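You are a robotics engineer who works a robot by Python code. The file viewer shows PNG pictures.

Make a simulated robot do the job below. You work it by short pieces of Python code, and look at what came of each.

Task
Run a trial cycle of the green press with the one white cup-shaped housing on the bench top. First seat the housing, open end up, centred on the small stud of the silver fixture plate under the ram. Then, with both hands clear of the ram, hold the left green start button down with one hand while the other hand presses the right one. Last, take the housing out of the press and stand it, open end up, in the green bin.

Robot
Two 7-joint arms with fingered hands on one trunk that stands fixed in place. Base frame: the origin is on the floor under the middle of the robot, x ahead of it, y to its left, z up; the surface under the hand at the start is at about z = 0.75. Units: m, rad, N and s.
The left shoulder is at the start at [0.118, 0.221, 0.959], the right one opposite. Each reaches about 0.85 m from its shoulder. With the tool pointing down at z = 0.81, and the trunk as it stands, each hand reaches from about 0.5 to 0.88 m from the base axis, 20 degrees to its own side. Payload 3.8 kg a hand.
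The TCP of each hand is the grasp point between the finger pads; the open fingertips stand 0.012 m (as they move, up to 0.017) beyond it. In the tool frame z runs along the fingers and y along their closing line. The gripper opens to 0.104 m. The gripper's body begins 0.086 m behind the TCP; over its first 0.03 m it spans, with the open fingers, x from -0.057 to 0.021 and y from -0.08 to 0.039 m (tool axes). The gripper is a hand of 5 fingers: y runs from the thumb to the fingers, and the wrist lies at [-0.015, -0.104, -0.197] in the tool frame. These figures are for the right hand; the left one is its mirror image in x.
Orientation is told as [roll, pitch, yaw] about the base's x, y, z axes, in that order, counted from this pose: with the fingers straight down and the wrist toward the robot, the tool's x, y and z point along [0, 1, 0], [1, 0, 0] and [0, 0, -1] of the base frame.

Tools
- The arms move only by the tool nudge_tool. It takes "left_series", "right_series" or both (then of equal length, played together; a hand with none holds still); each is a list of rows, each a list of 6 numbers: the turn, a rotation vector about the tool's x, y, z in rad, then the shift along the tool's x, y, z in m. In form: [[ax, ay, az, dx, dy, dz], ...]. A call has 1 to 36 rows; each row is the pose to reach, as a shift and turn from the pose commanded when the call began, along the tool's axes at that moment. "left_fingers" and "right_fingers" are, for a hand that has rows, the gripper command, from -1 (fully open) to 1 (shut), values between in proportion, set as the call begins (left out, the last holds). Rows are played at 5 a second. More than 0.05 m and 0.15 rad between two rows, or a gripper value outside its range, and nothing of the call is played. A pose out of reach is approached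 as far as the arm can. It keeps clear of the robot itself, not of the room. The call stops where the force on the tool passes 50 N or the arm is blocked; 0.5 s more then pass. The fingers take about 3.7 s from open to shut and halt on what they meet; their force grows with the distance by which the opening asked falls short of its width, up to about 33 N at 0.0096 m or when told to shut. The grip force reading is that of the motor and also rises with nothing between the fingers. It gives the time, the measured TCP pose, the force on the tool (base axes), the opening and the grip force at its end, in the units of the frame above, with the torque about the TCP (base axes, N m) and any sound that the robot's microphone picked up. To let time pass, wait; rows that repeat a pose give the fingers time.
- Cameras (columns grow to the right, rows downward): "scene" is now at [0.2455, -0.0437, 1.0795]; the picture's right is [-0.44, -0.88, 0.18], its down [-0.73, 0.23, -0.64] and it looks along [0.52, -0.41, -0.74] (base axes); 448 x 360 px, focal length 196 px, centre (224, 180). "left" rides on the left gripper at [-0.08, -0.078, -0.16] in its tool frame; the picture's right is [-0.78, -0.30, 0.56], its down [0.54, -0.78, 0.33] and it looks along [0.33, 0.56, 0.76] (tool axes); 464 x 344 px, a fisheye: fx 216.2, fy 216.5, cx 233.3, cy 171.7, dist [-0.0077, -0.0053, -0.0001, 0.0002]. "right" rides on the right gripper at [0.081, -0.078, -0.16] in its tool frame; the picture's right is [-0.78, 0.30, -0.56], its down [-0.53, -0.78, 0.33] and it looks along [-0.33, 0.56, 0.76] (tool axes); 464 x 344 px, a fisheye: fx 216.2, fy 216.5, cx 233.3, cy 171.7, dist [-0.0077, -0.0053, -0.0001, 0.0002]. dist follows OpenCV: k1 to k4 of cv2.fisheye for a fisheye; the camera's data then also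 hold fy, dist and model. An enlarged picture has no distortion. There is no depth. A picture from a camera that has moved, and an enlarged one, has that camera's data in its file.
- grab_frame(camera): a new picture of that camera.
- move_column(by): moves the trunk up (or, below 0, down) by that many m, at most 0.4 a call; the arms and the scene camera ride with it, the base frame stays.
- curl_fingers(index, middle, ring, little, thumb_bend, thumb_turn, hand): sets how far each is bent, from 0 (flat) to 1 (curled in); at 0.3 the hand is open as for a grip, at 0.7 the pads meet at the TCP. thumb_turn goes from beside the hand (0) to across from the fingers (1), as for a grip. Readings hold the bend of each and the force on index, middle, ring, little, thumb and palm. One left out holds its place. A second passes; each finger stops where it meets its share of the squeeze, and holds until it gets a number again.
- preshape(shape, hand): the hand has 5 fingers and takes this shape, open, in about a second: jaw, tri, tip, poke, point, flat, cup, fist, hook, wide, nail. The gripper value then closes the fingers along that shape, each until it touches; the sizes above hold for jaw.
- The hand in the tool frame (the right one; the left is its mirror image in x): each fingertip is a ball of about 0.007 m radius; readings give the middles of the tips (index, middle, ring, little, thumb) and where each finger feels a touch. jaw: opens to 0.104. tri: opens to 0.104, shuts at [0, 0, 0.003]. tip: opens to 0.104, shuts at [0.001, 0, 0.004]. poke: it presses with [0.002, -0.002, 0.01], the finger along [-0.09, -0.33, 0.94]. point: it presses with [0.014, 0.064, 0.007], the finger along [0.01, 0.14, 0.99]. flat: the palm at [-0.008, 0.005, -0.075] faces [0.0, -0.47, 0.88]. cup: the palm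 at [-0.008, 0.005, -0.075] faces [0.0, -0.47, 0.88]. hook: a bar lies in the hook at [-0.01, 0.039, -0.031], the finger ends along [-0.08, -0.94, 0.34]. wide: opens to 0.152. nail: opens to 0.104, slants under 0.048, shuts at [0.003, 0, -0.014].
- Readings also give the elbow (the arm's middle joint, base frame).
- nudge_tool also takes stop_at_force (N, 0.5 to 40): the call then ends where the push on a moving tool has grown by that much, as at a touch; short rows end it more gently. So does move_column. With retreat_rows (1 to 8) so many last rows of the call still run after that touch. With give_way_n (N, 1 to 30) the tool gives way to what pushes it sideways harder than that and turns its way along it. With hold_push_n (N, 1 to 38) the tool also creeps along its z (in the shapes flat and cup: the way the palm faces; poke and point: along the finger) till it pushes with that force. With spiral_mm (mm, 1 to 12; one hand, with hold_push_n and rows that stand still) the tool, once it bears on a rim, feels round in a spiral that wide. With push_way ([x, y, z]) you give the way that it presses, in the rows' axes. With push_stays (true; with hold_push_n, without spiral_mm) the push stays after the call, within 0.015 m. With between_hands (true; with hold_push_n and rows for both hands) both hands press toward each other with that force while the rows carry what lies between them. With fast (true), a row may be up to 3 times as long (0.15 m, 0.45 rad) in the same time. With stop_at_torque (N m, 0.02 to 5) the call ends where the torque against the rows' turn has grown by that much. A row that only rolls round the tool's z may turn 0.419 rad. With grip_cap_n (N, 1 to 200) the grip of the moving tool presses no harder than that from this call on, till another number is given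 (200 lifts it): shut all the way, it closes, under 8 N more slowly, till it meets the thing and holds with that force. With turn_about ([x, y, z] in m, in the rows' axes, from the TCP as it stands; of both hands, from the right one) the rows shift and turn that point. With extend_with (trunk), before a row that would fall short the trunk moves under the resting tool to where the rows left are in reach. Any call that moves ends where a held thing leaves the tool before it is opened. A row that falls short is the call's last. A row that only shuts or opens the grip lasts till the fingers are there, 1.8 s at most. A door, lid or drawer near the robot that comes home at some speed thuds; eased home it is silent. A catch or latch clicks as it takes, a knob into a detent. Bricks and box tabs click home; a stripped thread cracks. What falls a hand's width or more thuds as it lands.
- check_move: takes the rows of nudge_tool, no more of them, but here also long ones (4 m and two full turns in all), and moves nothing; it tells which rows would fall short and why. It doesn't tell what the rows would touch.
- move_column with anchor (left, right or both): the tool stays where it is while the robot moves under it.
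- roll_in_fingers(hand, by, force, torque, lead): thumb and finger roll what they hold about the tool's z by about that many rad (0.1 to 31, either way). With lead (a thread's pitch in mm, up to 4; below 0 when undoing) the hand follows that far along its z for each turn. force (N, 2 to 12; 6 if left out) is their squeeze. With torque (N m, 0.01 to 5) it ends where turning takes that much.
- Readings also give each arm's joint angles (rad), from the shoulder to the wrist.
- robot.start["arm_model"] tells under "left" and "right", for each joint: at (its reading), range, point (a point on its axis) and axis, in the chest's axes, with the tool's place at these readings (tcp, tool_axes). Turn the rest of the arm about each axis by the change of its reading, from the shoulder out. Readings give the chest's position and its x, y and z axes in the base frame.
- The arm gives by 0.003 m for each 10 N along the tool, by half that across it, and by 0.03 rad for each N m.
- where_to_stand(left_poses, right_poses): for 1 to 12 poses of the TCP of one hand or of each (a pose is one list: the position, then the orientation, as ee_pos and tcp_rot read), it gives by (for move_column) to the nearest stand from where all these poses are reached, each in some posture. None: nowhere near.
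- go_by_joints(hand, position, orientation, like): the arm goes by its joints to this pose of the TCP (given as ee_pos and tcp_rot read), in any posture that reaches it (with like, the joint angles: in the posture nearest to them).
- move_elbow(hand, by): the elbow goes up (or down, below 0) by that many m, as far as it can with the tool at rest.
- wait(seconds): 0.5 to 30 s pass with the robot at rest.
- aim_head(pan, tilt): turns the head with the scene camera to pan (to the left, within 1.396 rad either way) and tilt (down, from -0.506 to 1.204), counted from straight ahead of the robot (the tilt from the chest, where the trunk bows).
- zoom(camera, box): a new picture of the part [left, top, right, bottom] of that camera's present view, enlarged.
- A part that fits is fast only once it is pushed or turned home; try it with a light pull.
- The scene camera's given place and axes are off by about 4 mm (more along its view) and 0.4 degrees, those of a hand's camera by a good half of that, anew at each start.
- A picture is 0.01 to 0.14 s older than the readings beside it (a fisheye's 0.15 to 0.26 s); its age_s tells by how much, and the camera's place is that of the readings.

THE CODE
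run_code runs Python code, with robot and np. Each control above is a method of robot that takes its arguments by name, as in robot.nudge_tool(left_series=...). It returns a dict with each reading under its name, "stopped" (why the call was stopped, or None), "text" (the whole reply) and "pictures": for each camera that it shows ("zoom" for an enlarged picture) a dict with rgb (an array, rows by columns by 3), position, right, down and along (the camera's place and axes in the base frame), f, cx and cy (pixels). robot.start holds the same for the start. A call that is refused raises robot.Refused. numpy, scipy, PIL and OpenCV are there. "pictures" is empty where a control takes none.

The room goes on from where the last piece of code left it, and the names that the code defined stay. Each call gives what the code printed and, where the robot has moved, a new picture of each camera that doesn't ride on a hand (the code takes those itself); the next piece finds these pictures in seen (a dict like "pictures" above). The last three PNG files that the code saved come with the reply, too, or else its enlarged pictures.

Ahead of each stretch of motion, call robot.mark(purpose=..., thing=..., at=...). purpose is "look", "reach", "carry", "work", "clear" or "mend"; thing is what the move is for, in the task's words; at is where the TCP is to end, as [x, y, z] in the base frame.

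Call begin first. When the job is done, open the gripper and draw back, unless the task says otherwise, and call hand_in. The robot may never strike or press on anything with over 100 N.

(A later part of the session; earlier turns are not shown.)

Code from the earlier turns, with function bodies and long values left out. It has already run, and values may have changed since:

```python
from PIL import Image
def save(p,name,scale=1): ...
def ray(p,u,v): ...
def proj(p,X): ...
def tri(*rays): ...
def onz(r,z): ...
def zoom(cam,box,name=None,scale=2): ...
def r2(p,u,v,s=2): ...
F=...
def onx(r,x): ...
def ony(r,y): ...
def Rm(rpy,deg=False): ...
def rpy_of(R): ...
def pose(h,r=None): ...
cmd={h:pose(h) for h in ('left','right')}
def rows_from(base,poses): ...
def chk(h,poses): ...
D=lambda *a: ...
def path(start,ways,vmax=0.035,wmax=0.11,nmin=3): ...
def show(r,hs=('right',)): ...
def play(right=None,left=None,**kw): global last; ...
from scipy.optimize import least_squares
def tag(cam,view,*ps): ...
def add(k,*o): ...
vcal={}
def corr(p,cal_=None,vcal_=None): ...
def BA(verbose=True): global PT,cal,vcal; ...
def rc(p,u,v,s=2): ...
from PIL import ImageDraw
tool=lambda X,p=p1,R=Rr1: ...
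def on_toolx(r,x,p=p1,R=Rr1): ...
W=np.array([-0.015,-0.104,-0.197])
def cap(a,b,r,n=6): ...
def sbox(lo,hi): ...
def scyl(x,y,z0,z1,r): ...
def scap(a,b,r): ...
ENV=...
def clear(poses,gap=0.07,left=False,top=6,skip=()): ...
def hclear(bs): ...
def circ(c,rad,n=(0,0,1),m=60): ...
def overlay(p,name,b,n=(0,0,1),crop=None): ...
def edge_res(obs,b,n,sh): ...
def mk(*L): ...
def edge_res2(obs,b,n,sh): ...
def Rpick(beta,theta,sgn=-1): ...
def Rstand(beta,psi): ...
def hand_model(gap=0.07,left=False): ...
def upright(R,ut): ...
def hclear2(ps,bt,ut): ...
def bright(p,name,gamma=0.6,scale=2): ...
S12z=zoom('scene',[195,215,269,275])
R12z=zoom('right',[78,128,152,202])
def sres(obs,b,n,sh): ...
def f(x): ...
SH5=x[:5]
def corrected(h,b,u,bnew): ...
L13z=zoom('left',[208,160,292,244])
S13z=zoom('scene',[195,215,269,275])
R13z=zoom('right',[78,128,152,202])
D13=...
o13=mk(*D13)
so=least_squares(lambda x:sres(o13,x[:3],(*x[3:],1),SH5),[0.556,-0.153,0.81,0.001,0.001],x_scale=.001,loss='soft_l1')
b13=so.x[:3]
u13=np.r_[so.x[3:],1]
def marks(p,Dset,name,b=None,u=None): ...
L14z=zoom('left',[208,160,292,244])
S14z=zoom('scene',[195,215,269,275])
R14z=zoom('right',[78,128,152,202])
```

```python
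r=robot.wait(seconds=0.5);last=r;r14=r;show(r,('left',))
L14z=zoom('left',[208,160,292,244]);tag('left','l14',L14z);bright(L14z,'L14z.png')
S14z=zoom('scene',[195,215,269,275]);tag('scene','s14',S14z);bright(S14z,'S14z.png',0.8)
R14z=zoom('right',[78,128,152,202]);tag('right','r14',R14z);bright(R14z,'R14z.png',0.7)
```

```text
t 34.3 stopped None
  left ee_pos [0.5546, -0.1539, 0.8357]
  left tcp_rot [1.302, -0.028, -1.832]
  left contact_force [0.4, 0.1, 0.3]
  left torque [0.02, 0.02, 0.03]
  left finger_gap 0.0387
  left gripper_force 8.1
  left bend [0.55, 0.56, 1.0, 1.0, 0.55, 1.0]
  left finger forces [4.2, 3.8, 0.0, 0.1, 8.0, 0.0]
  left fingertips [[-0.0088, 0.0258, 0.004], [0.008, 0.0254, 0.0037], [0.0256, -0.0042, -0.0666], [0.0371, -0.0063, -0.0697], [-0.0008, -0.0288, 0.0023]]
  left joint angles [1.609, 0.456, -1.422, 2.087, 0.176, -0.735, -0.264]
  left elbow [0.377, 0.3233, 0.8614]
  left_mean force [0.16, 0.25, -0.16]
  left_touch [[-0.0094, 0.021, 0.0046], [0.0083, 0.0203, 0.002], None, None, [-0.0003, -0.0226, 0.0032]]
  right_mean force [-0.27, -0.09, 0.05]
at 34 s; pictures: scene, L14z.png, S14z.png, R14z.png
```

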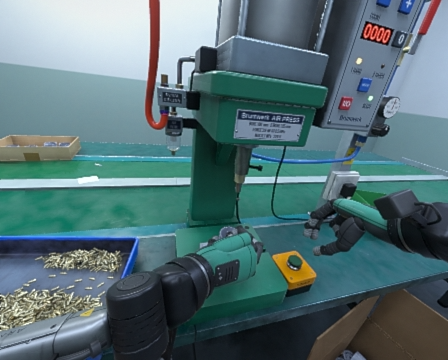

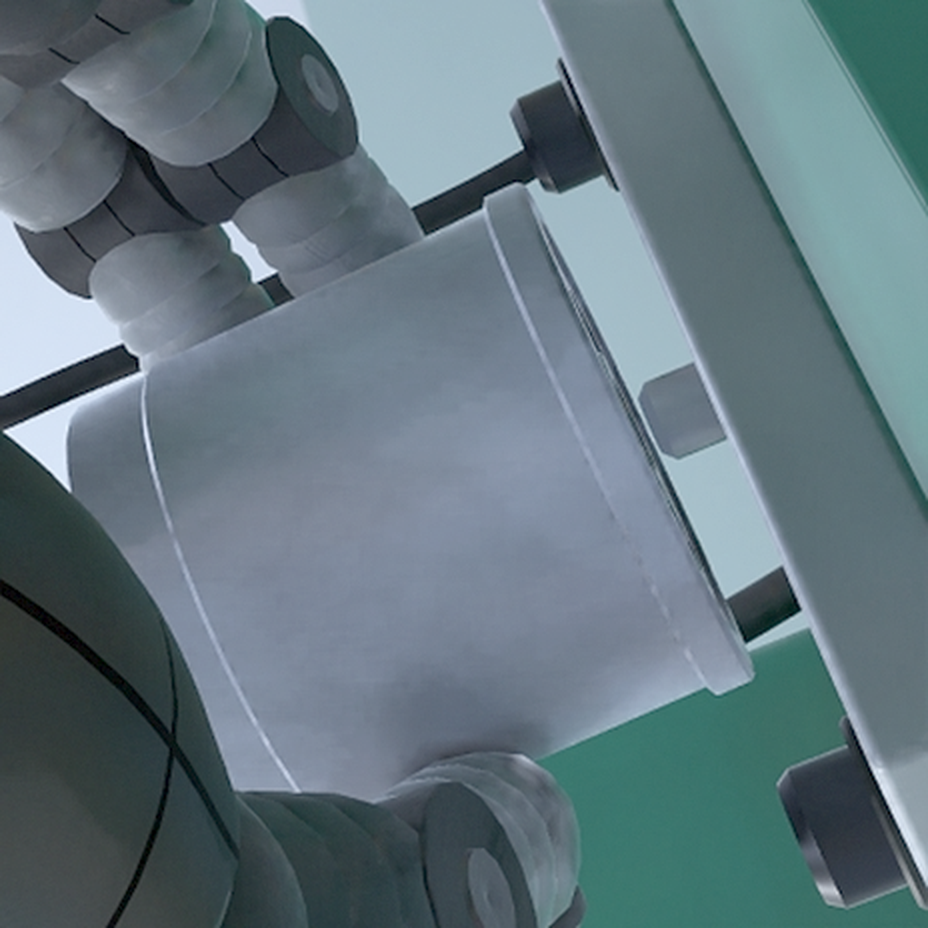

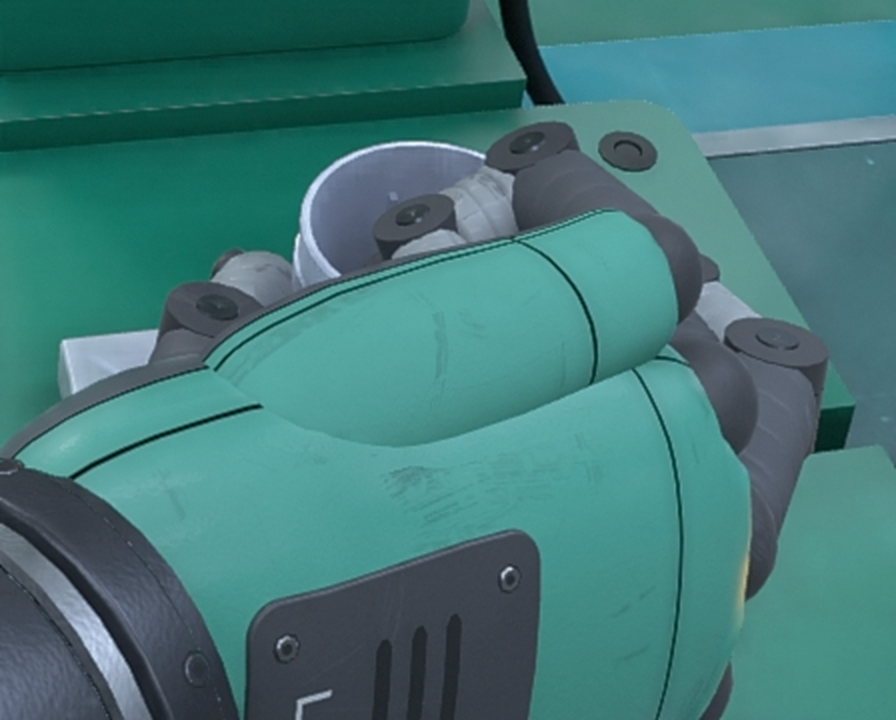

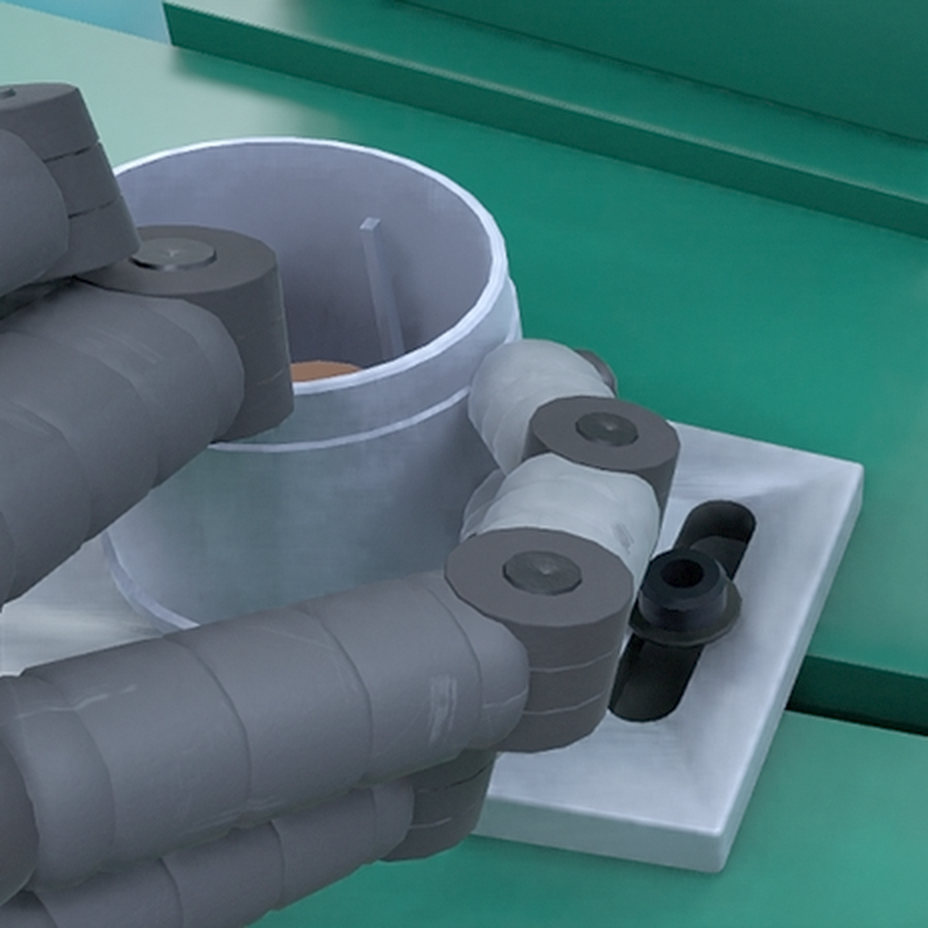

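```python
add('stud_top',(L14z,651,425));add('boltR',(L14z,528,150),(R14z,682,573));add('boltL',(L14z,800,846));add('plate_FR',(R14z,722,833));add('plate_BR',(R14z,862,464));add('plate_BL',(S14z,60,341));add('slotR',(S14z,884,446))
BA(False);print(PT['stud_top'],PT['plate_FL'],vcal['l14'],vcal['l12'])
D14=[(L14z,'bot',[(642,425),(627,432)]),(L14z,'fside',[(500,190),(735,687)]),(L14z,'side',[(350,273),(460,222),(600,731),(680,698)]),(L14z,'top',[(67,450)]),
(S14z,'top',[(300,218),(330,164),(410,141),(470,150),(327,273)]),(R14z,'top',[(130,167),(200,145),(285,137),(370,149),(455,182),(508,260),(468,338),(380,379),(300,394)]),(R14z,'bot',[(130,600),(163,631)]),(R14z,'side',[(520,312)])]
so=least_squares(lambda x:sres(mk(*D14),x[:3],(*x[3:],1),SH5),[0.556,-0.153,0.809,0.001,0.001],x_scale=.001,loss='soft_l1');print(so.x,so.fun.round(1))
b14=so.x[:3];u14=np.r_[so.x[3:],1];print(PT['stud_top']-b14)
for p,n in((L14z,'o1.png'),(S14z,'o2.png'),(R14z,'o3.png')):marks(p,D14,n,b14,u14)
```

```text
rms 0.6034272632415366 max 3.249619750044092
scene [ 0.0015  0.0001  0.0016 -0.0009 -0.0068  0.0006]
left [-0.0022 -0.0004 -0.0036 -0.001  -0.0022  0.0033]
right [-0.0001 -0.0019 -0.0031 -0.0044  0.0002  0.0035]
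[ 0.5554 -0.1529  0.8077] [ 0.526  -0.1002  0.8013] [ 0.0001  0.0001  0.0002 -0.0005  0.     -0.0002] [-0.0001 -0.0001 -0.0001 -0.0001 -0.     -0.0003]
[ 0.5561 -0.1544  0.8088  0.      0.0264] [-1.9  1.5  1.6  2.4  0.4  0.4  1.5  1.9  1.2  3.   2.7  0.9 -0.2  0.9
 -3.1 -1.8 -0.7 -1.4 -0.2  0.4  1.9  0.2 -0.3 -0.7 -0.2  0.5]
[-0.0007  0.0014 -0.001 ]
at 34 s; pictures: o1.png, o2.png, o3.png
```

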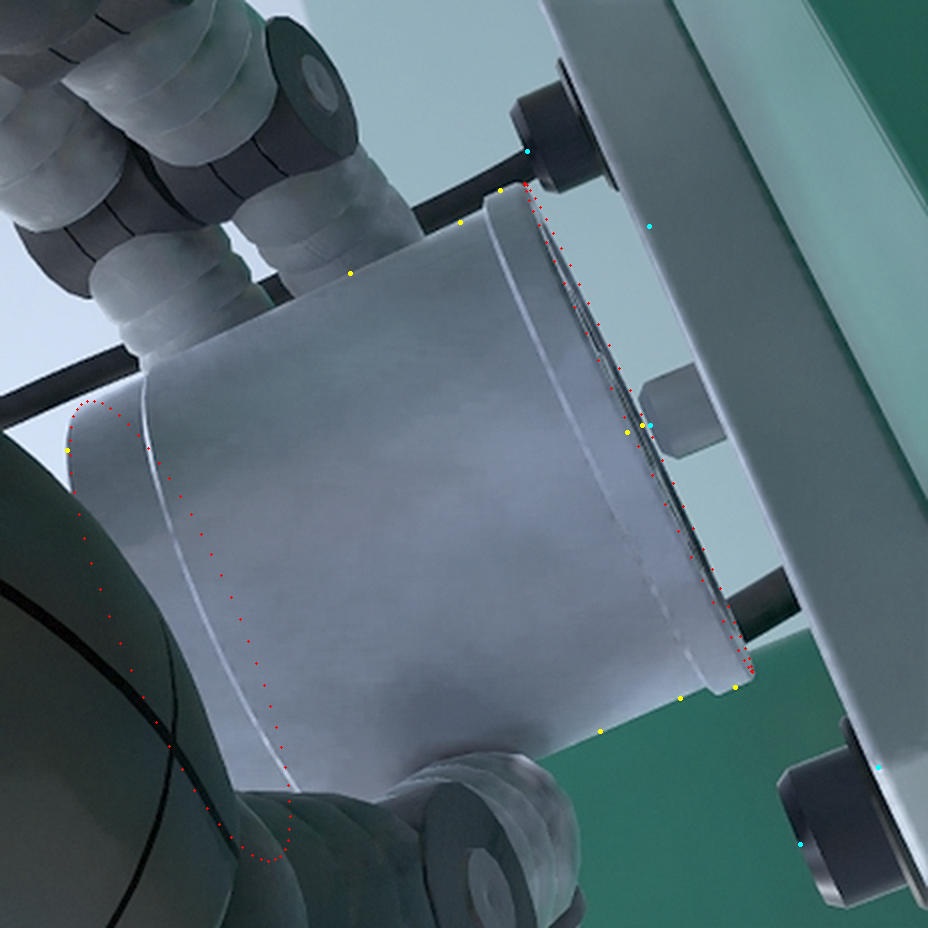

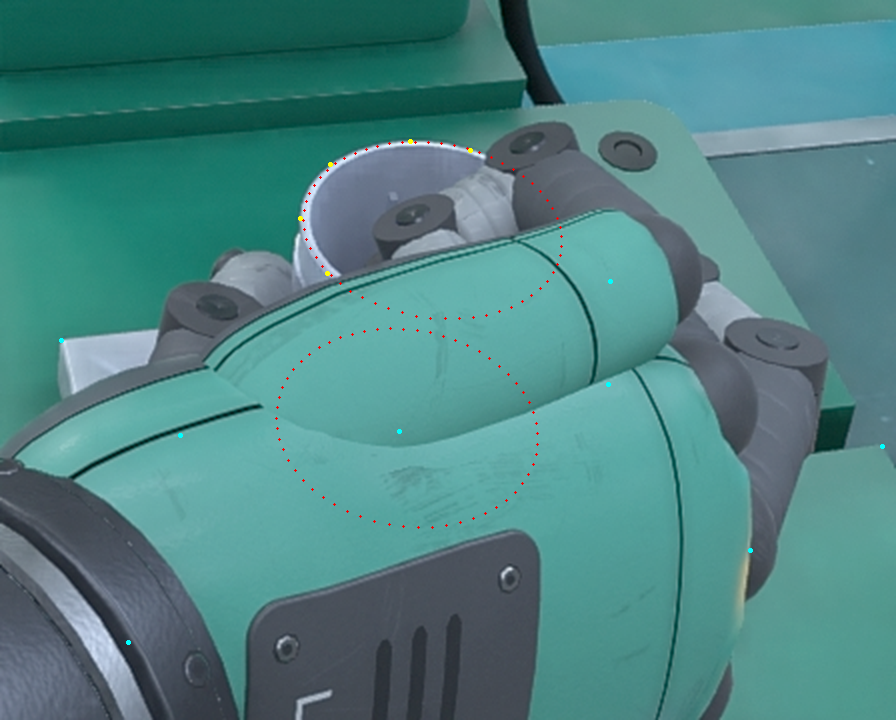

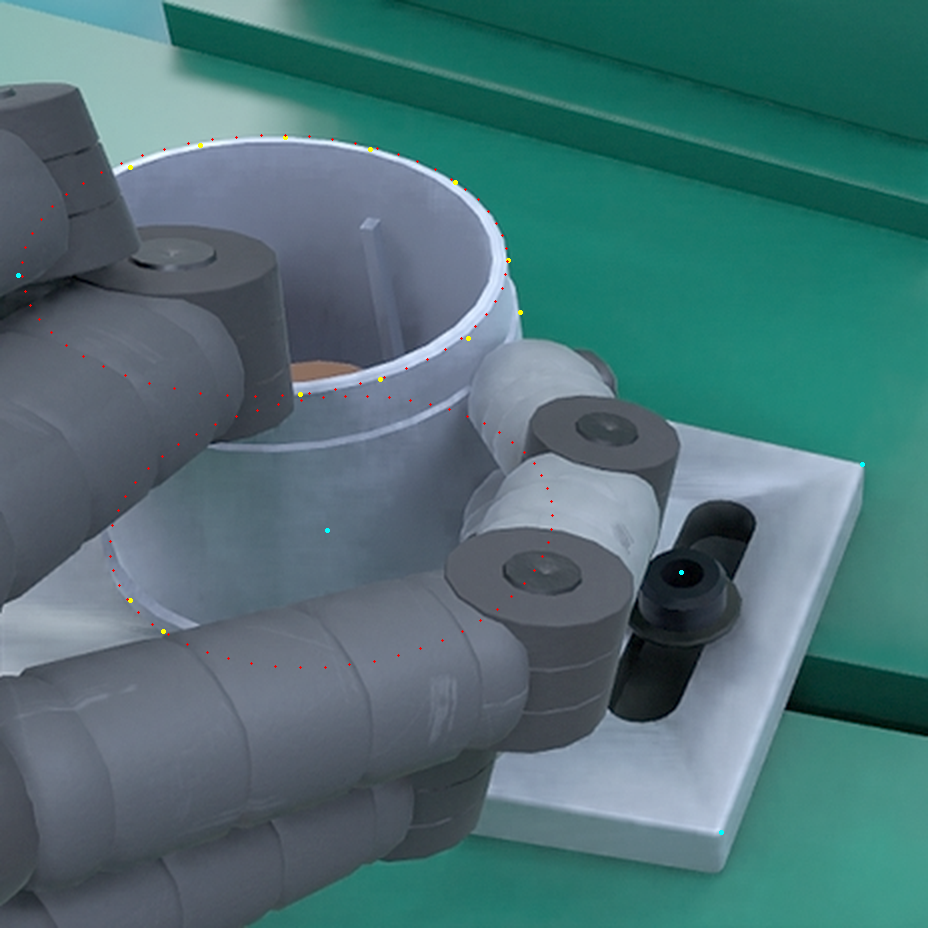

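```python
pn,Rn=corrected('left',b14,[0,0.022,1],b14+[-0.0005,0.0009,0])
ps=[(pn+[0,0,-d],Rn) for d in(0.0,0.0006,0.0014,0.0022,0.003,0.004,0.005,0.006,0.0068,0.0074,0.008)]
r=play(left=ps,stop_at_force=3);r15=r
print('sank',np.array(r['left_ee_pos'])-r14['left_ee_pos'])
L15z=zoom('left',[208,160,292,244]);tag('left','l15',L15z);bright(L15z,'L15z.png')
S15z=zoom('scene',[195,215,269,275]);tag('scene','s15',S15z);bright(S15z,'S15z.png',0.8)
R15z=zoom('right',[78,128,152,202]);tag('right','r14',R15z)
marks(R15z,[],'o3.png',[*PT['stud_top'][:2],PT['plate_FL'][2]],[0,0,1])
```

```text
t 36.8 stopped None
  left ee_pos [0.5543, -0.1545, 0.828]
  left tcp_rot [1.294, -0.011, -1.832]
  left contact_force [-0.3, -0.2, 0.6]
  left torque [-0.04, 0.0, 0.0]
  left finger_gap 0.0387
  left gripper_force 7.8
  left bend [0.55, 0.56, 1.0, 1.0, 0.55, 1.0]
  left finger forces [3.8, 4.4, 0.0, 0.1, 8.1, 0.1]
  left fingertips [[-0.0081, 0.0259, 0.0039], [0.008, 0.0254, 0.0037], [0.0256, -0.0042, -0.0666], [0.0371, -0.0063, -0.0697], [0.0005, -0.0291, 0.0034]]
  left joint angles [1.607, 0.454, -1.435, 2.08, 0.182, -0.738, -0.274]
  left elbow [0.381, 0.3226, 0.8586]
  left_touch [[-0.0083, 0.0214, 0.004], [0.0075, 0.0198, 0.002], None, None, [0.0, -0.0229, 0.0033]]
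  left joints allow a turn about the tool's z of [3.491, -1.047]
sank [-0.0003 -0.0006 -0.0077]
at 37 s; pictures: scene, L15z.png, S15z.png, o3.png
```

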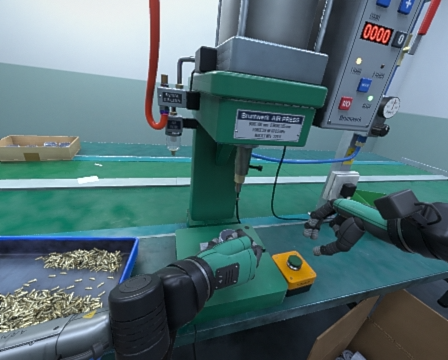

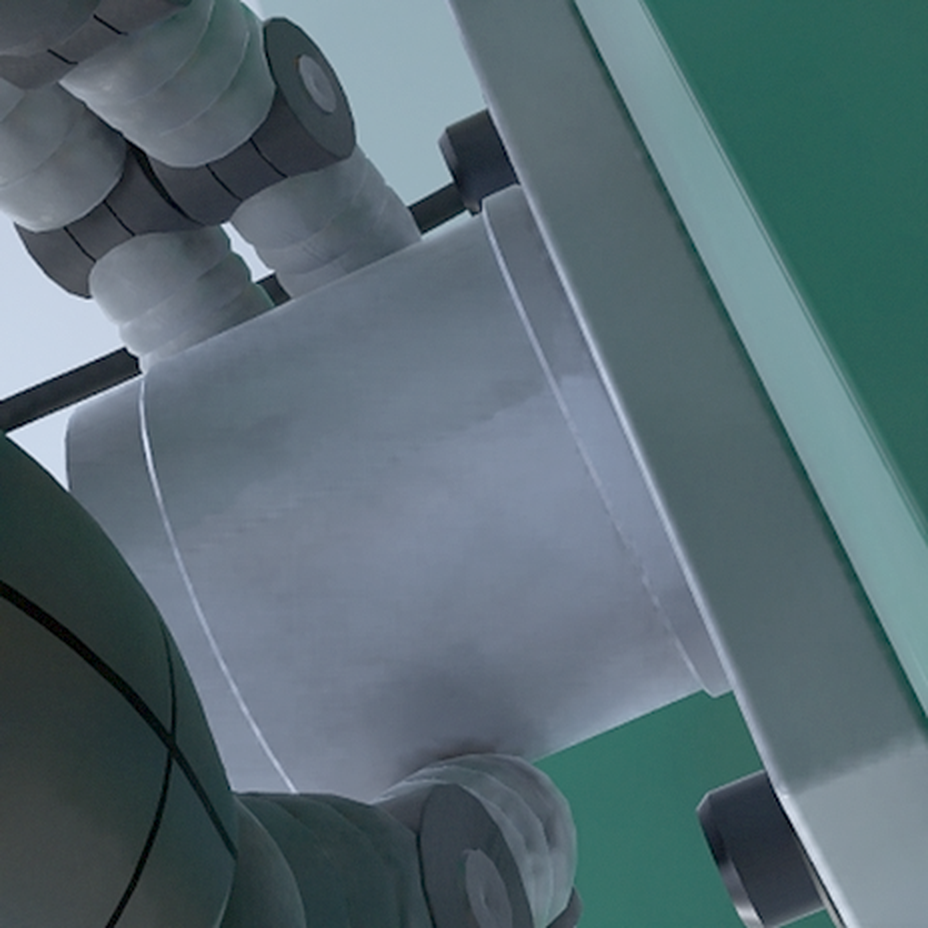

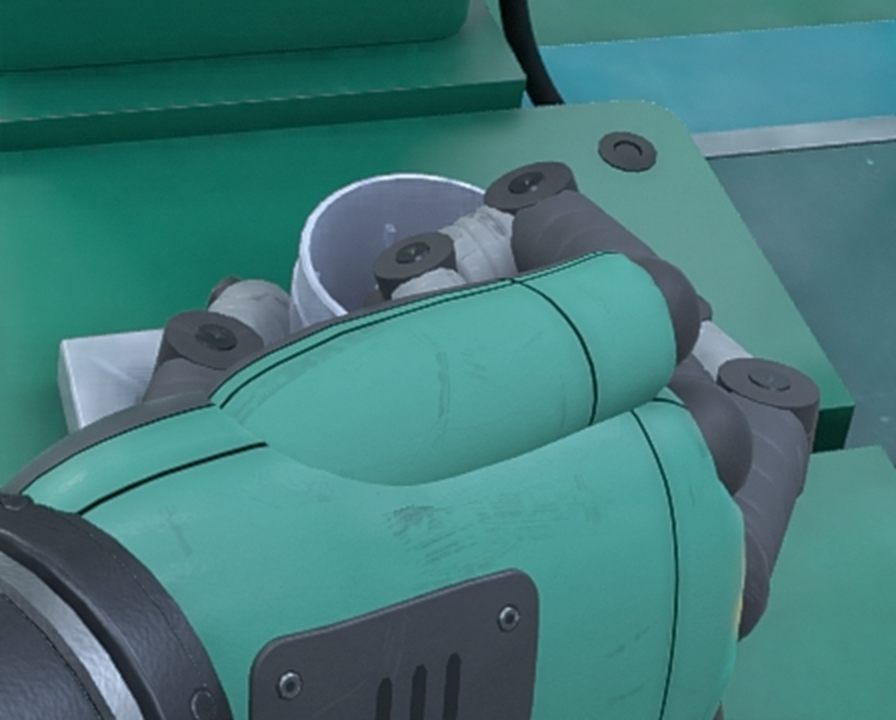

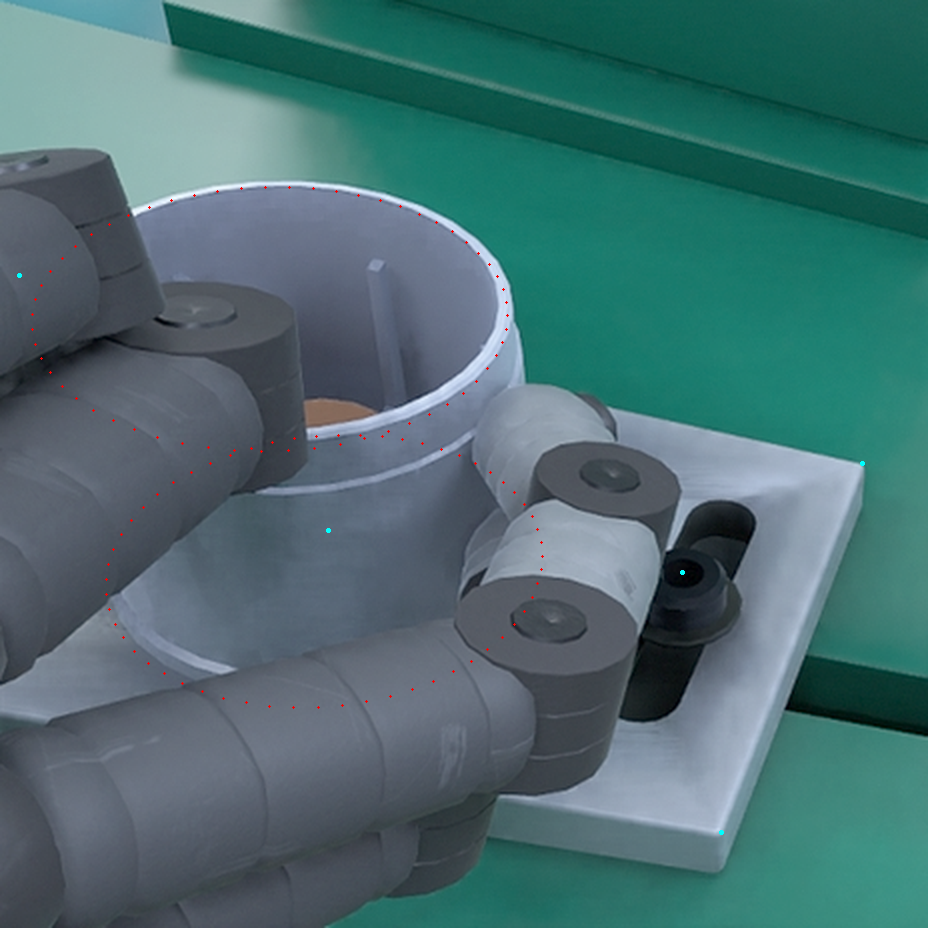

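```python
print(PT['btnL'],PT['btnR'])
ENV.update({'boltR':scyl(*PT['boltR'][:2],0.79,0.8097,0.006),'boltL':scyl(*PT['boltL'][:2],0.79,0.8097,0.006),'btnR':scyl(*PT['btnR'][:2],0.79,0.811,0.0147),'btnL':scyl(*PT['btnL'][:2],0.79,0.811,0.0147),
'housing':scyl(*PT['stud_top'][:2],0.8,0.845,0.0222)})
for k,(z0,rr) in dict(ram1=(0.948,0.0055),ram2=(0.969,0.01),ram3=(0.985,0.014)).items():ENV[k]=scyl(*PT['stud_top'][:2],z0,1.06,rr)
fR=np.array([-0.09,-0.33,0.94]);fL=fR*[-1,1,1];tR=np.array([0.002,-0.002,0.01]);tL=tR*[-1,1,1]
RbL=D(5,-17,-85);RbR=D(8,-17,5)
print(RbL@fL,RbR@fR)
bL=np.r_[PT['btnL'][:2],0.811];bR=np.r_[PT['btnR'][:2],0.811]
pL=bL-RbL@tL;pR=bR-RbR@tR
p0,R=cmd['left']
ps_out=path(cmd['left'],[(p0-0.04*R[:,2]+[0,0,0.008],R),(pL+[-0.005,-0.05,0.05],D(35,-10,-93)),(pL+[0,0,0.03],RbL)],vmax=0.028,wmax=0.1)
print(len(ps_out));clear(ps_out,gap=0.054,left=True,top=8);chk('left',ps_out+[(pL-[0,0,0.01],RbL)])
for o in[(8,-17,-15),(8,-17,5),(12,-15,0)]:
    Rq=D(*o);chk('right',[(bR-Rq@tR+[0,0,0.02],Rq),(bR-Rq@tR-[0,0,0.01],Rq)]);print(np.linalg.norm(bR-Rq@tR+Rq@W-[0.118,-0.221,0.957]))
print(np.linalg.norm(cmd['right'][0]+cmd['right'][1]@W-[0.118,-0.221,0.957]))
```

```text
[ 0.5014 -0.0131  0.8105] [ 0.5067 -0.2842  0.8107]
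[ 0.1671  0.0589 -0.9845] [-0.0432  0.0381 -0.9986]
20
[(('thumb', 'housing'), (0.0018, 0)), (('fingers', 'housing'), (0.0061, 0)), (('fingers', 'boltR'), (0.0103, 0)), (('thumb', 'boltL'), (0.0108, 0)), (('fingers', 'plate'), (0.011, 0)), (('curled', 'housing'), (0.0166, 0)), (('thumb', 'plate'), (0.0189, 0)), (('fingers', 'base'), (0.0206, 0))]
every row is in reach
left fingertips at the last pose, as now bent (base frame): [[0.496, -0.038, 0.816], [0.512, -0.036, 0.817], [0.519, 0.014, 0.876], [0.53, 0.018, 0.88], [0.499, 0.015, 0.801]]
right hand would fall short: row 1, 2 (row 1: joint 4 at its end (1 is at the shoulder); short by 0.023 m and 0.14 rad; the last pose is in reach with the trunk moved by 0.05 m; with extend_with the robot looks for a place from which the rows are in reach)
right fingertips at the last pose, as now bent (base frame): [[0.524, -0.282, 0.814], [0.52, -0.299, 0.811], [0.476, -0.312, 0.858], [0.47, -0.323, 0.863], [0.488, -0.282, 0.803]]
0.23579384136018985
every row is in reach
right fingertips at the last pose, as now bent (base frame): [[0.522, -0.276, 0.814], [0.525, -0.294, 0.811], [0.487, -0.321, 0.858], [0.486, -0.333, 0.863], [0.489, -0.288, 0.803]]
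0.26686499961313953
every row is in reach
right fingertips at the last pose, as now bent (base frame): [[0.523, -0.278, 0.814], [0.524, -0.296, 0.81], [0.487, -0.324, 0.856], [0.485, -0.336, 0.86], [0.489, -0.287, 0.803]]
0.26918137894868566
0.256731007712674
at 37 s; pictures: scene
```

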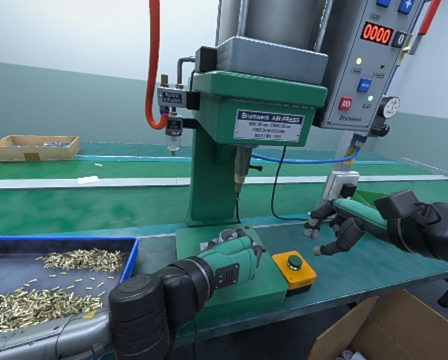

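```python
RbL=D(0,-18,-85);RbR=D(9,-16,5);pL=bL-RbL@tL;pR=bR-RbR@tR
p0,R=cmd['left']
robot.mark(purpose='clear',thing='white housing',at=(p0-0.04*R[:,2]+[0,0,0.008]).tolist())
r=play(left=[cmd['left']],left_fingers=-0.12)
assert not r['stopped'] and r['left_finger_gap']>0.052
ps_out=path(cmd['left'],[(p0-0.04*R[:,2]+[0,0.001,0.008],R),(pL+[-0.005,-0.05,0.05],D(33,-10,-93)),(pL+[0,0,0.035],RbL)],vmax=0.028,wmax=0.1)
ps_r=path(cmd['right'],[(pR+[0,0,0.03],RbR)],nmin=len(ps_out))
clear(ps_out,gap=0.058,left=True,top=8);clear(ps_r,gap=0.02,top=4)
robot.mark(purpose='reach',thing='left and right green start buttons',at=(pL+[0,0,0.035]).tolist())
r=play(left=ps_out,right=ps_r)
assert not r['stopped']
r=robot.preshape(shape='poke',hand='left');r=robot.preshape(shape='poke',hand='right');last=r;r16=r;show(r,('left','right'))
S16z=zoom('scene',[190,212,270,276]);tag('scene','s16',S16z);marks(S16z,[],'o1.png',[*PT['stud_top'][:2],PT['plate_FL'][2]],[0,0,1])
L16=zoom('left',[160,130,330,300],'L16.png');tag('left','l16',L16)
R16=zoom('right',[140,130,310,300],'R16.png');tag('right','r16',R16)
```

```text
t 38.6 stopped None
  left ee_pos [0.5544, -0.1545, 0.8276]
  left tcp_rot [1.294, -0.011, -1.832]
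  left contact_force [-0.7, -1.2, -0.1]
  left torque [0.03, 0.0, 0.06]
  left finger_gap 0.0581
  left gripper_force 0.0
  left bend [0.48, 0.48, 0.95, 0.97, 0.48, 1.0]
  left finger forces [0.1, 0.0, 0.1, 0.1, 0.0, 0.0]
  left fingertips [[-0.0093, 0.036, 0.0038], [0.0091, 0.0356, 0.0035], [0.0248, -0.0075, -0.0562], [0.0376, -0.0082, -0.0623], [-0.0002, -0.0366, 0.0034]]
  left joint angles [1.607, 0.454, -1.436, 2.08, 0.182, -0.738, -0.274]
  left elbow [0.381, 0.3226, 0.8586]
  left_mean force [-0.08, -0.23, 0.28]
  right_mean force [-0.04, -0.08, -0.08]
  left joints allow a turn about the tool's z of [3.491, -1.047]
[(('thumb', 'housing'), (0.004, 0)), (('fingers', 'housing'), (0.0079, 0)), (('fingers', 'boltR'), (0.0103, 0)), (('thumb', 'boltL'), (0.0108, 0)), (('fingers', 'plate'), (0.011, 0)), (('curled', 'housing'), (0.0166, 0)), (('thumb', 'plate'), (0.0189, 0)), (('fingers', 'base'), (0.0206, 0))]
[(('thumb', 'btnR'), (0.0232, 20)), (('fingers', 'btnR'), (0.0324, 20)), (('thumb', 'boxR'), (0.0388, 20)), (('fingers', 'boxR'), (0.0476, 20))]
t 43.2 stopped None
  right ee_pos [0.5073, -0.2876, 0.8499]
  right tcp_rot [0.159, -0.278, 0.085]
  right contact_force [-0.4, -0.5, 0.2]
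  right torque [0.0, -0.03, 0.02]
  right finger_gap 0.0224
  right gripper_force 0.0
  right bend [0.62, 0.63, 0.95, 0.96, 0.61, 1.0]
  right finger forces [0.0, 0.0, 0.1, 0.0, 0.0, 0.0]
  right fingertips [[0.0093, 0.0179, 0.0035], [-0.0089, 0.0174, 0.0034], [-0.0248, -0.0061, -0.0554], [-0.0363, -0.0086, -0.062], [0.0, -0.0185, 0.003]]
  right joint angles [-0.611, 1.316, 1.253, 2.428, 1.271, -0.962, 0.66]
  right elbow [0.0817, -0.5106, 0.9228]
  left ee_pos [0.5028, -0.013, 0.8566]
  left tcp_rot [-0.001, -0.318, -1.481]
  left contact_force [0.9, 0.3, -0.1]
  left torque [-0.01, 0.02, 0.03]
  left finger_gap 0.0583
  left gripper_force 0.0
  left bend [0.48, 0.48, 0.95, 0.96, 0.48, 1.0]
  left finger forces [0.0, 0.0, 0.0, 0.0, 0.0, 0.0]
  left fingertips [[-0.0093, 0.036, 0.0038], [0.0091, 0.0356, 0.0035], [0.0247, -0.0073, -0.055], [0.036, -0.0079, -0.062], [-0.0002, -0.0366, 0.0034]]
  left joint angles [1.623, 0.78, -1.011, 1.965, 1.82, -1.047, -0.417]
  left elbow [0.3342, 0.4083, 0.8952]
  left joints allow a turn about the tool's z of [2.793, -3.142]
  right joints allow a turn about the tool's z of [2.094, -3.665]
t 46.4 stopped None
  left ee_pos [0.5026, -0.0131, 0.8567]
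  left tcp_rot [-0.001, -0.318, -1.481]
  left contact_force [-0.1, 0.5, -0.6]
  left torque [0.02, 0.03, 0.01]
  left finger_gap 0.0
  left gripper_force 0.0
  left bend [0.71, 0.93, 0.95, 0.96, 1.0, 1.0]
  left finger forces [0.1, 0.1, 0.1, 0.0, 0.0, 0.1]
  left fingertips [[-0.0018, 0.0007, 0.0031], [0.0086, -0.0038, -0.0465], [0.0248, -0.0069, -0.0549], [0.0371, -0.0089, -0.0619], [-0.0056, -0.0026, -0.041]]
  left joint angles [1.623, 0.78, -1.012, 1.967, 1.82, -1.047, -0.417]
  left elbow [0.3382, 0.4108, 0.894]
  right ee_pos [0.507, -0.2876, 0.8501]
  right tcp_rot [0.159, -0.279, 0.085]
  right contact_force [-0.6, 0.0, -0.6]
  right torque [0.04, -0.01, 0.0]
  right finger_gap 0.0
  right gripper_force 0.1
  right bend [0.7, 0.9, 0.91, 0.92, 1.0, 0.95]
  right finger forces [0.0, 0.0, 0.0, 0.0, 0.0, 0.0]
  right fingertips [[0.0022, 0.0037, 0.0041], [-0.0097, -0.0035, -0.0411], [-0.0252, -0.0066, -0.0481], [-0.0385, -0.0079, -0.055], [0.0095, -0.0006, -0.0383]]
  right joint angles [-0.611, 1.316, 1.253, 2.429, 1.271, -0.962, 0.66]
  right elbow [0.0817, -0.5106, 0.9228]
at 46 s; pictures: scene, o1.png, L16.png, R16.png
```

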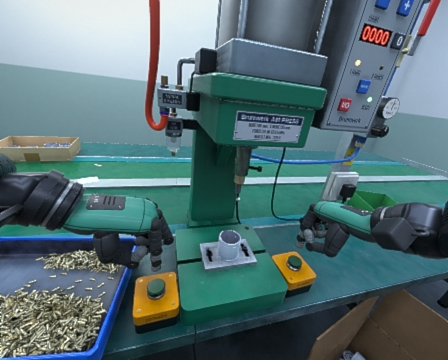

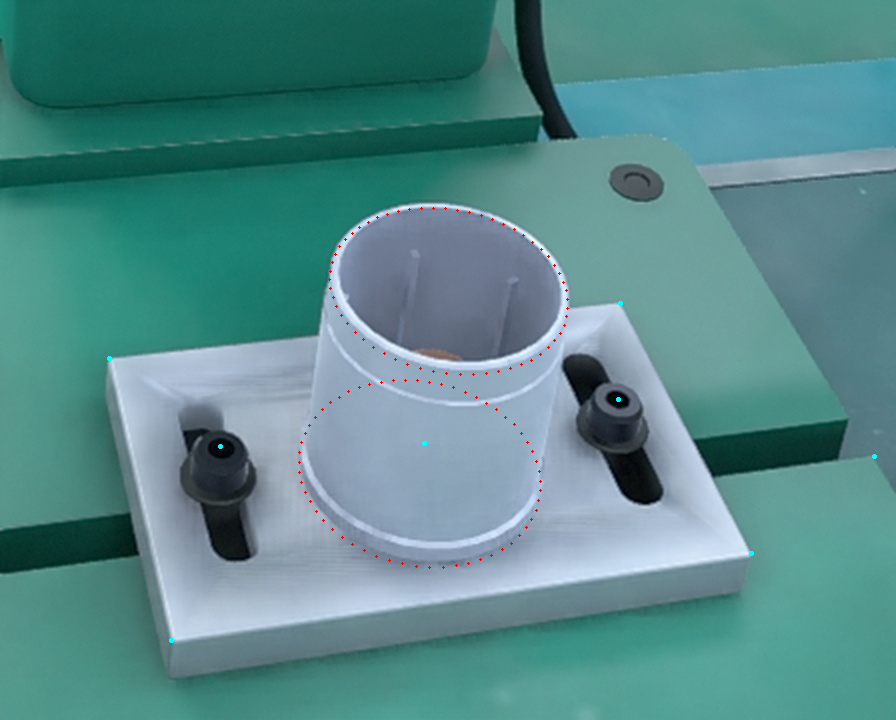

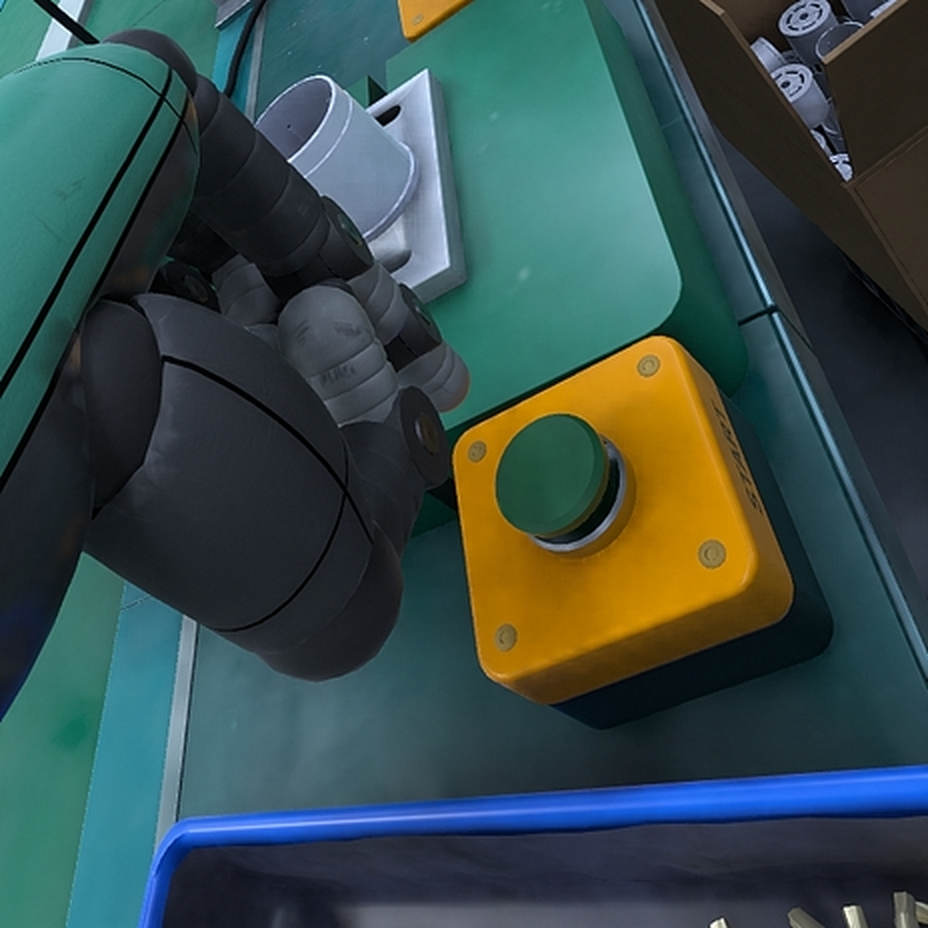

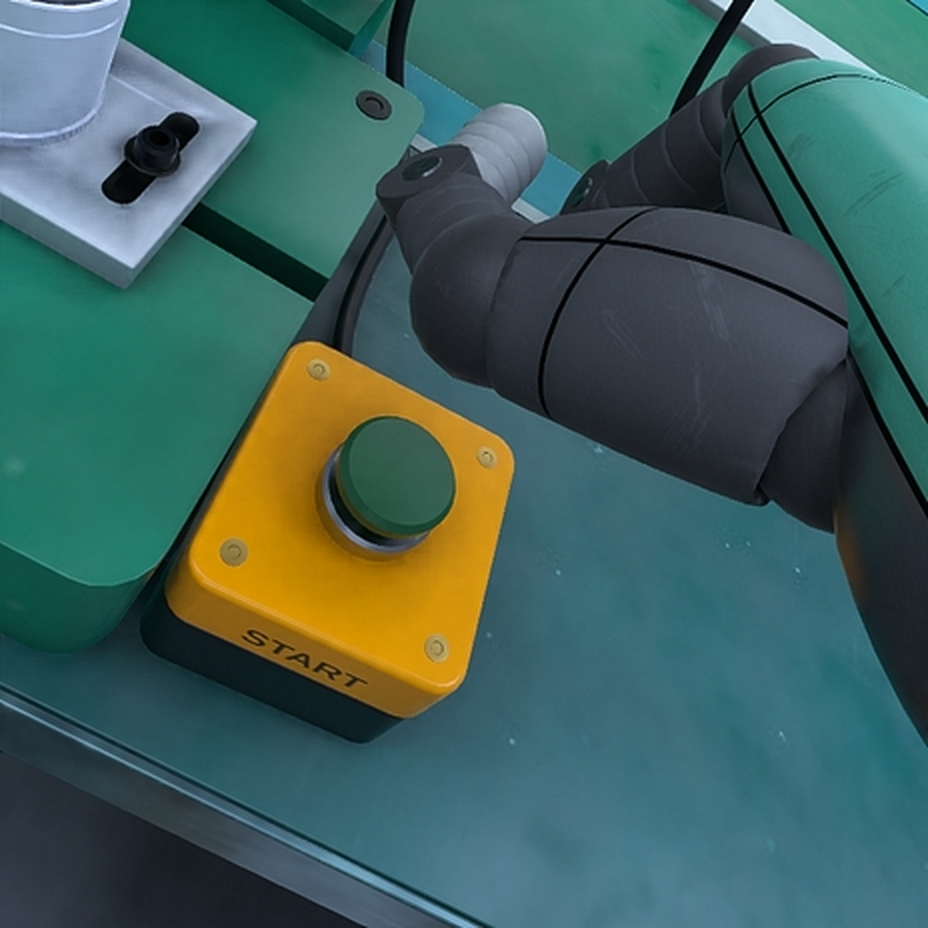

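```python
print(onz(rc(L16,549,472),0.8107),onz(rc(R16,398,472),0.8107),bL,bR)
hl=[29,21,13,6,1,-4,-8,-9.5,-9.5,-9.5];hr=[27,22,16,11,7,4,1,-4,-8,-9.5]
robot.mark(purpose='work',thing='left and right green start buttons',at=(pR-[0,0,0.005]).tolist())
r=play(left=[(pL+[0,0,h/1000],RbL) for h in hl],right=[(pR+[0,0,h/1000],RbR) for h in hr]);r17=r
S17=robot.grab_frame(camera='scene')['pictures']['scene'];save(S17,'S17.png',2.5)
S17z=zoom('scene',[125,170,325,330],'S17z.png')
print(r['text'][-300:])
```

```text
[ 0.4996 -0.0103  0.8107] [ 0.5058 -0.2845  0.8107] [ 0.5014 -0.0131  0.811 ] [ 0.5067 -0.2842  0.811 ]
t 49.0 stopped None
  right ee_pos [0.5064, -0.2865, 0.8144]
  right tcp_rot [0.157, -0.285, 0.087]
  right contact_force [-0.6, 0.8, 7.9]
  right torque [0.0, -0.06, -0.01]
  right finger_gap 0.0
  right gripper_force 0.1
  right bend [0.71, 0.93, 0.95, 0.96, 1.0, 1.0]
  right finger forces [8.4, 0.0, 0.0, 0.0, 0.0, 0.0]
  right fingertips [[0.0025, 0.0009, 0.0034], [-0.0091, -0.0034, -0.0473], [-0.025, -0.0085, -0.0549], [-0.0369, -0.0088, -0.0618], [0.0063, -0.0045, -0.0411]]
  right joint angles [-0.653, 1.283, 1.164, 2.449, 1.155, -0.871, 0.677]
  right elbow [0.0739, -0.5087, 0.9163]
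  left ee_pos [0.502, -0.0117, 0.8153]
  left tcp_rot [0.002, -0.324, -1.479]
  left contact_force [2.0, 0.0, 7.4]
  left torque [-0.06, 0.03, -0.01]
  left finger_gap 0.0
  left gripper_force 0.0
  left bend [0.71, 0.93, 0.95, 0.96, 1.0, 1.0]
  left finger forces [7.3, 0.1, 0.1, 0.1, 0.1, 0.1]
  left fingertips [[-0.002, 0.0004, 0.0028], [0.0086, -0.0038, -0.0465], [0.0248, -0.0069, -0.0549], [0.0371, -0.0089, -0.0619], [-0.0056, -0.0026, -0.041]]
  left joint angles [1.559, 0.812, -1.061, 1.984, 1.789, -0.972, -0.475]
  left elbow [0.3228, 0.4123, 0.881]
  left_touch [[-0.0048, 0.0045, 0.0104], None, None, None, None]
  right_touch [[-0.0029, 0.0028, 0.0103], None, None, None, None]
  left joints allow a turn about the tool's z of [2.793, -2.967]
  right joints allow a turn about the tool's z of [0.349, -3.665]
  heard click, click
.967]
right joints allow a turn about the tool's z of: [0.349, -3.665]
trunk travel left (down, up): [-0.064, 0.392]
chest position: [0.082, 0.0003, 0.9705]
chest axes: [[0.9215, -0.0002, -0.3883], [-0.0001, 1.0, -0.0007], [0.3883, 0.0006, 0.9215]]
head pan, tilt: [-0.302, 0.052]
heard: click, click
at 49 s; pictures: scene, S17.png, S17z.png
```

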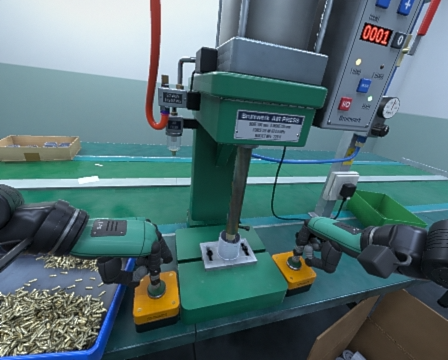

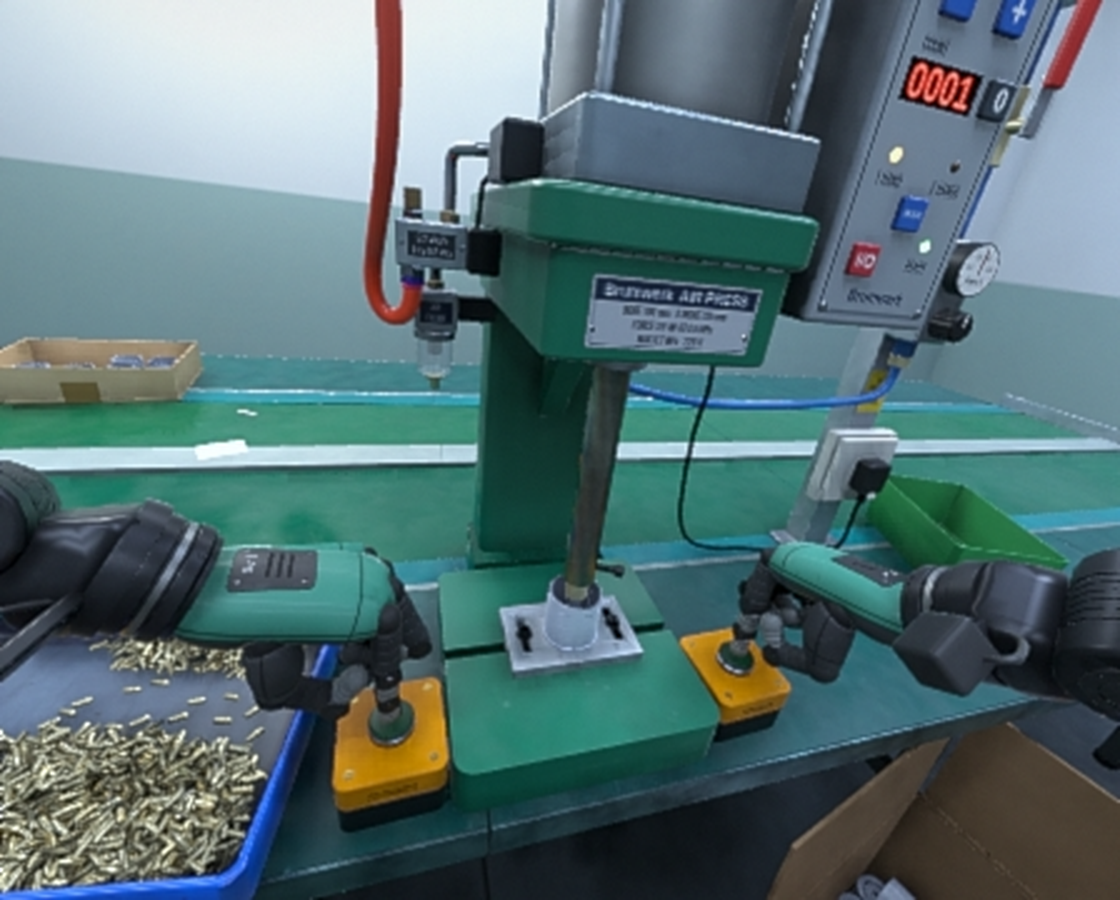

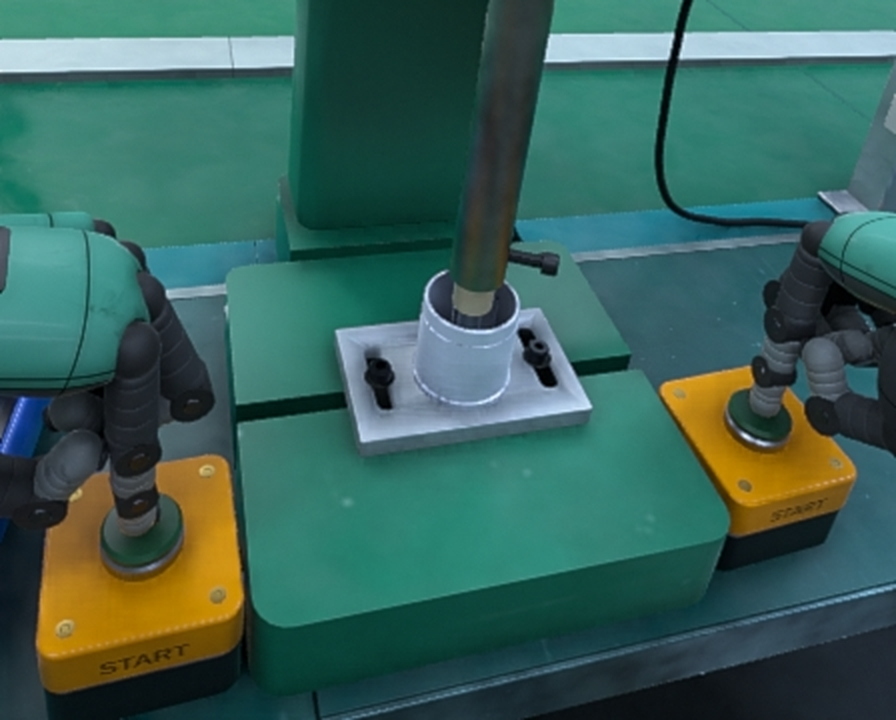

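```python
r=robot.wait(seconds=1.0);last=r;print(r['time'],r['left_mean force'],r['right_mean force'],r.get('heard'))
```

```text
50.0 [1.51, 0.09, 6.8] [-0.27, 2.13, 7.37] None
at 50 s; pictures: scene
```

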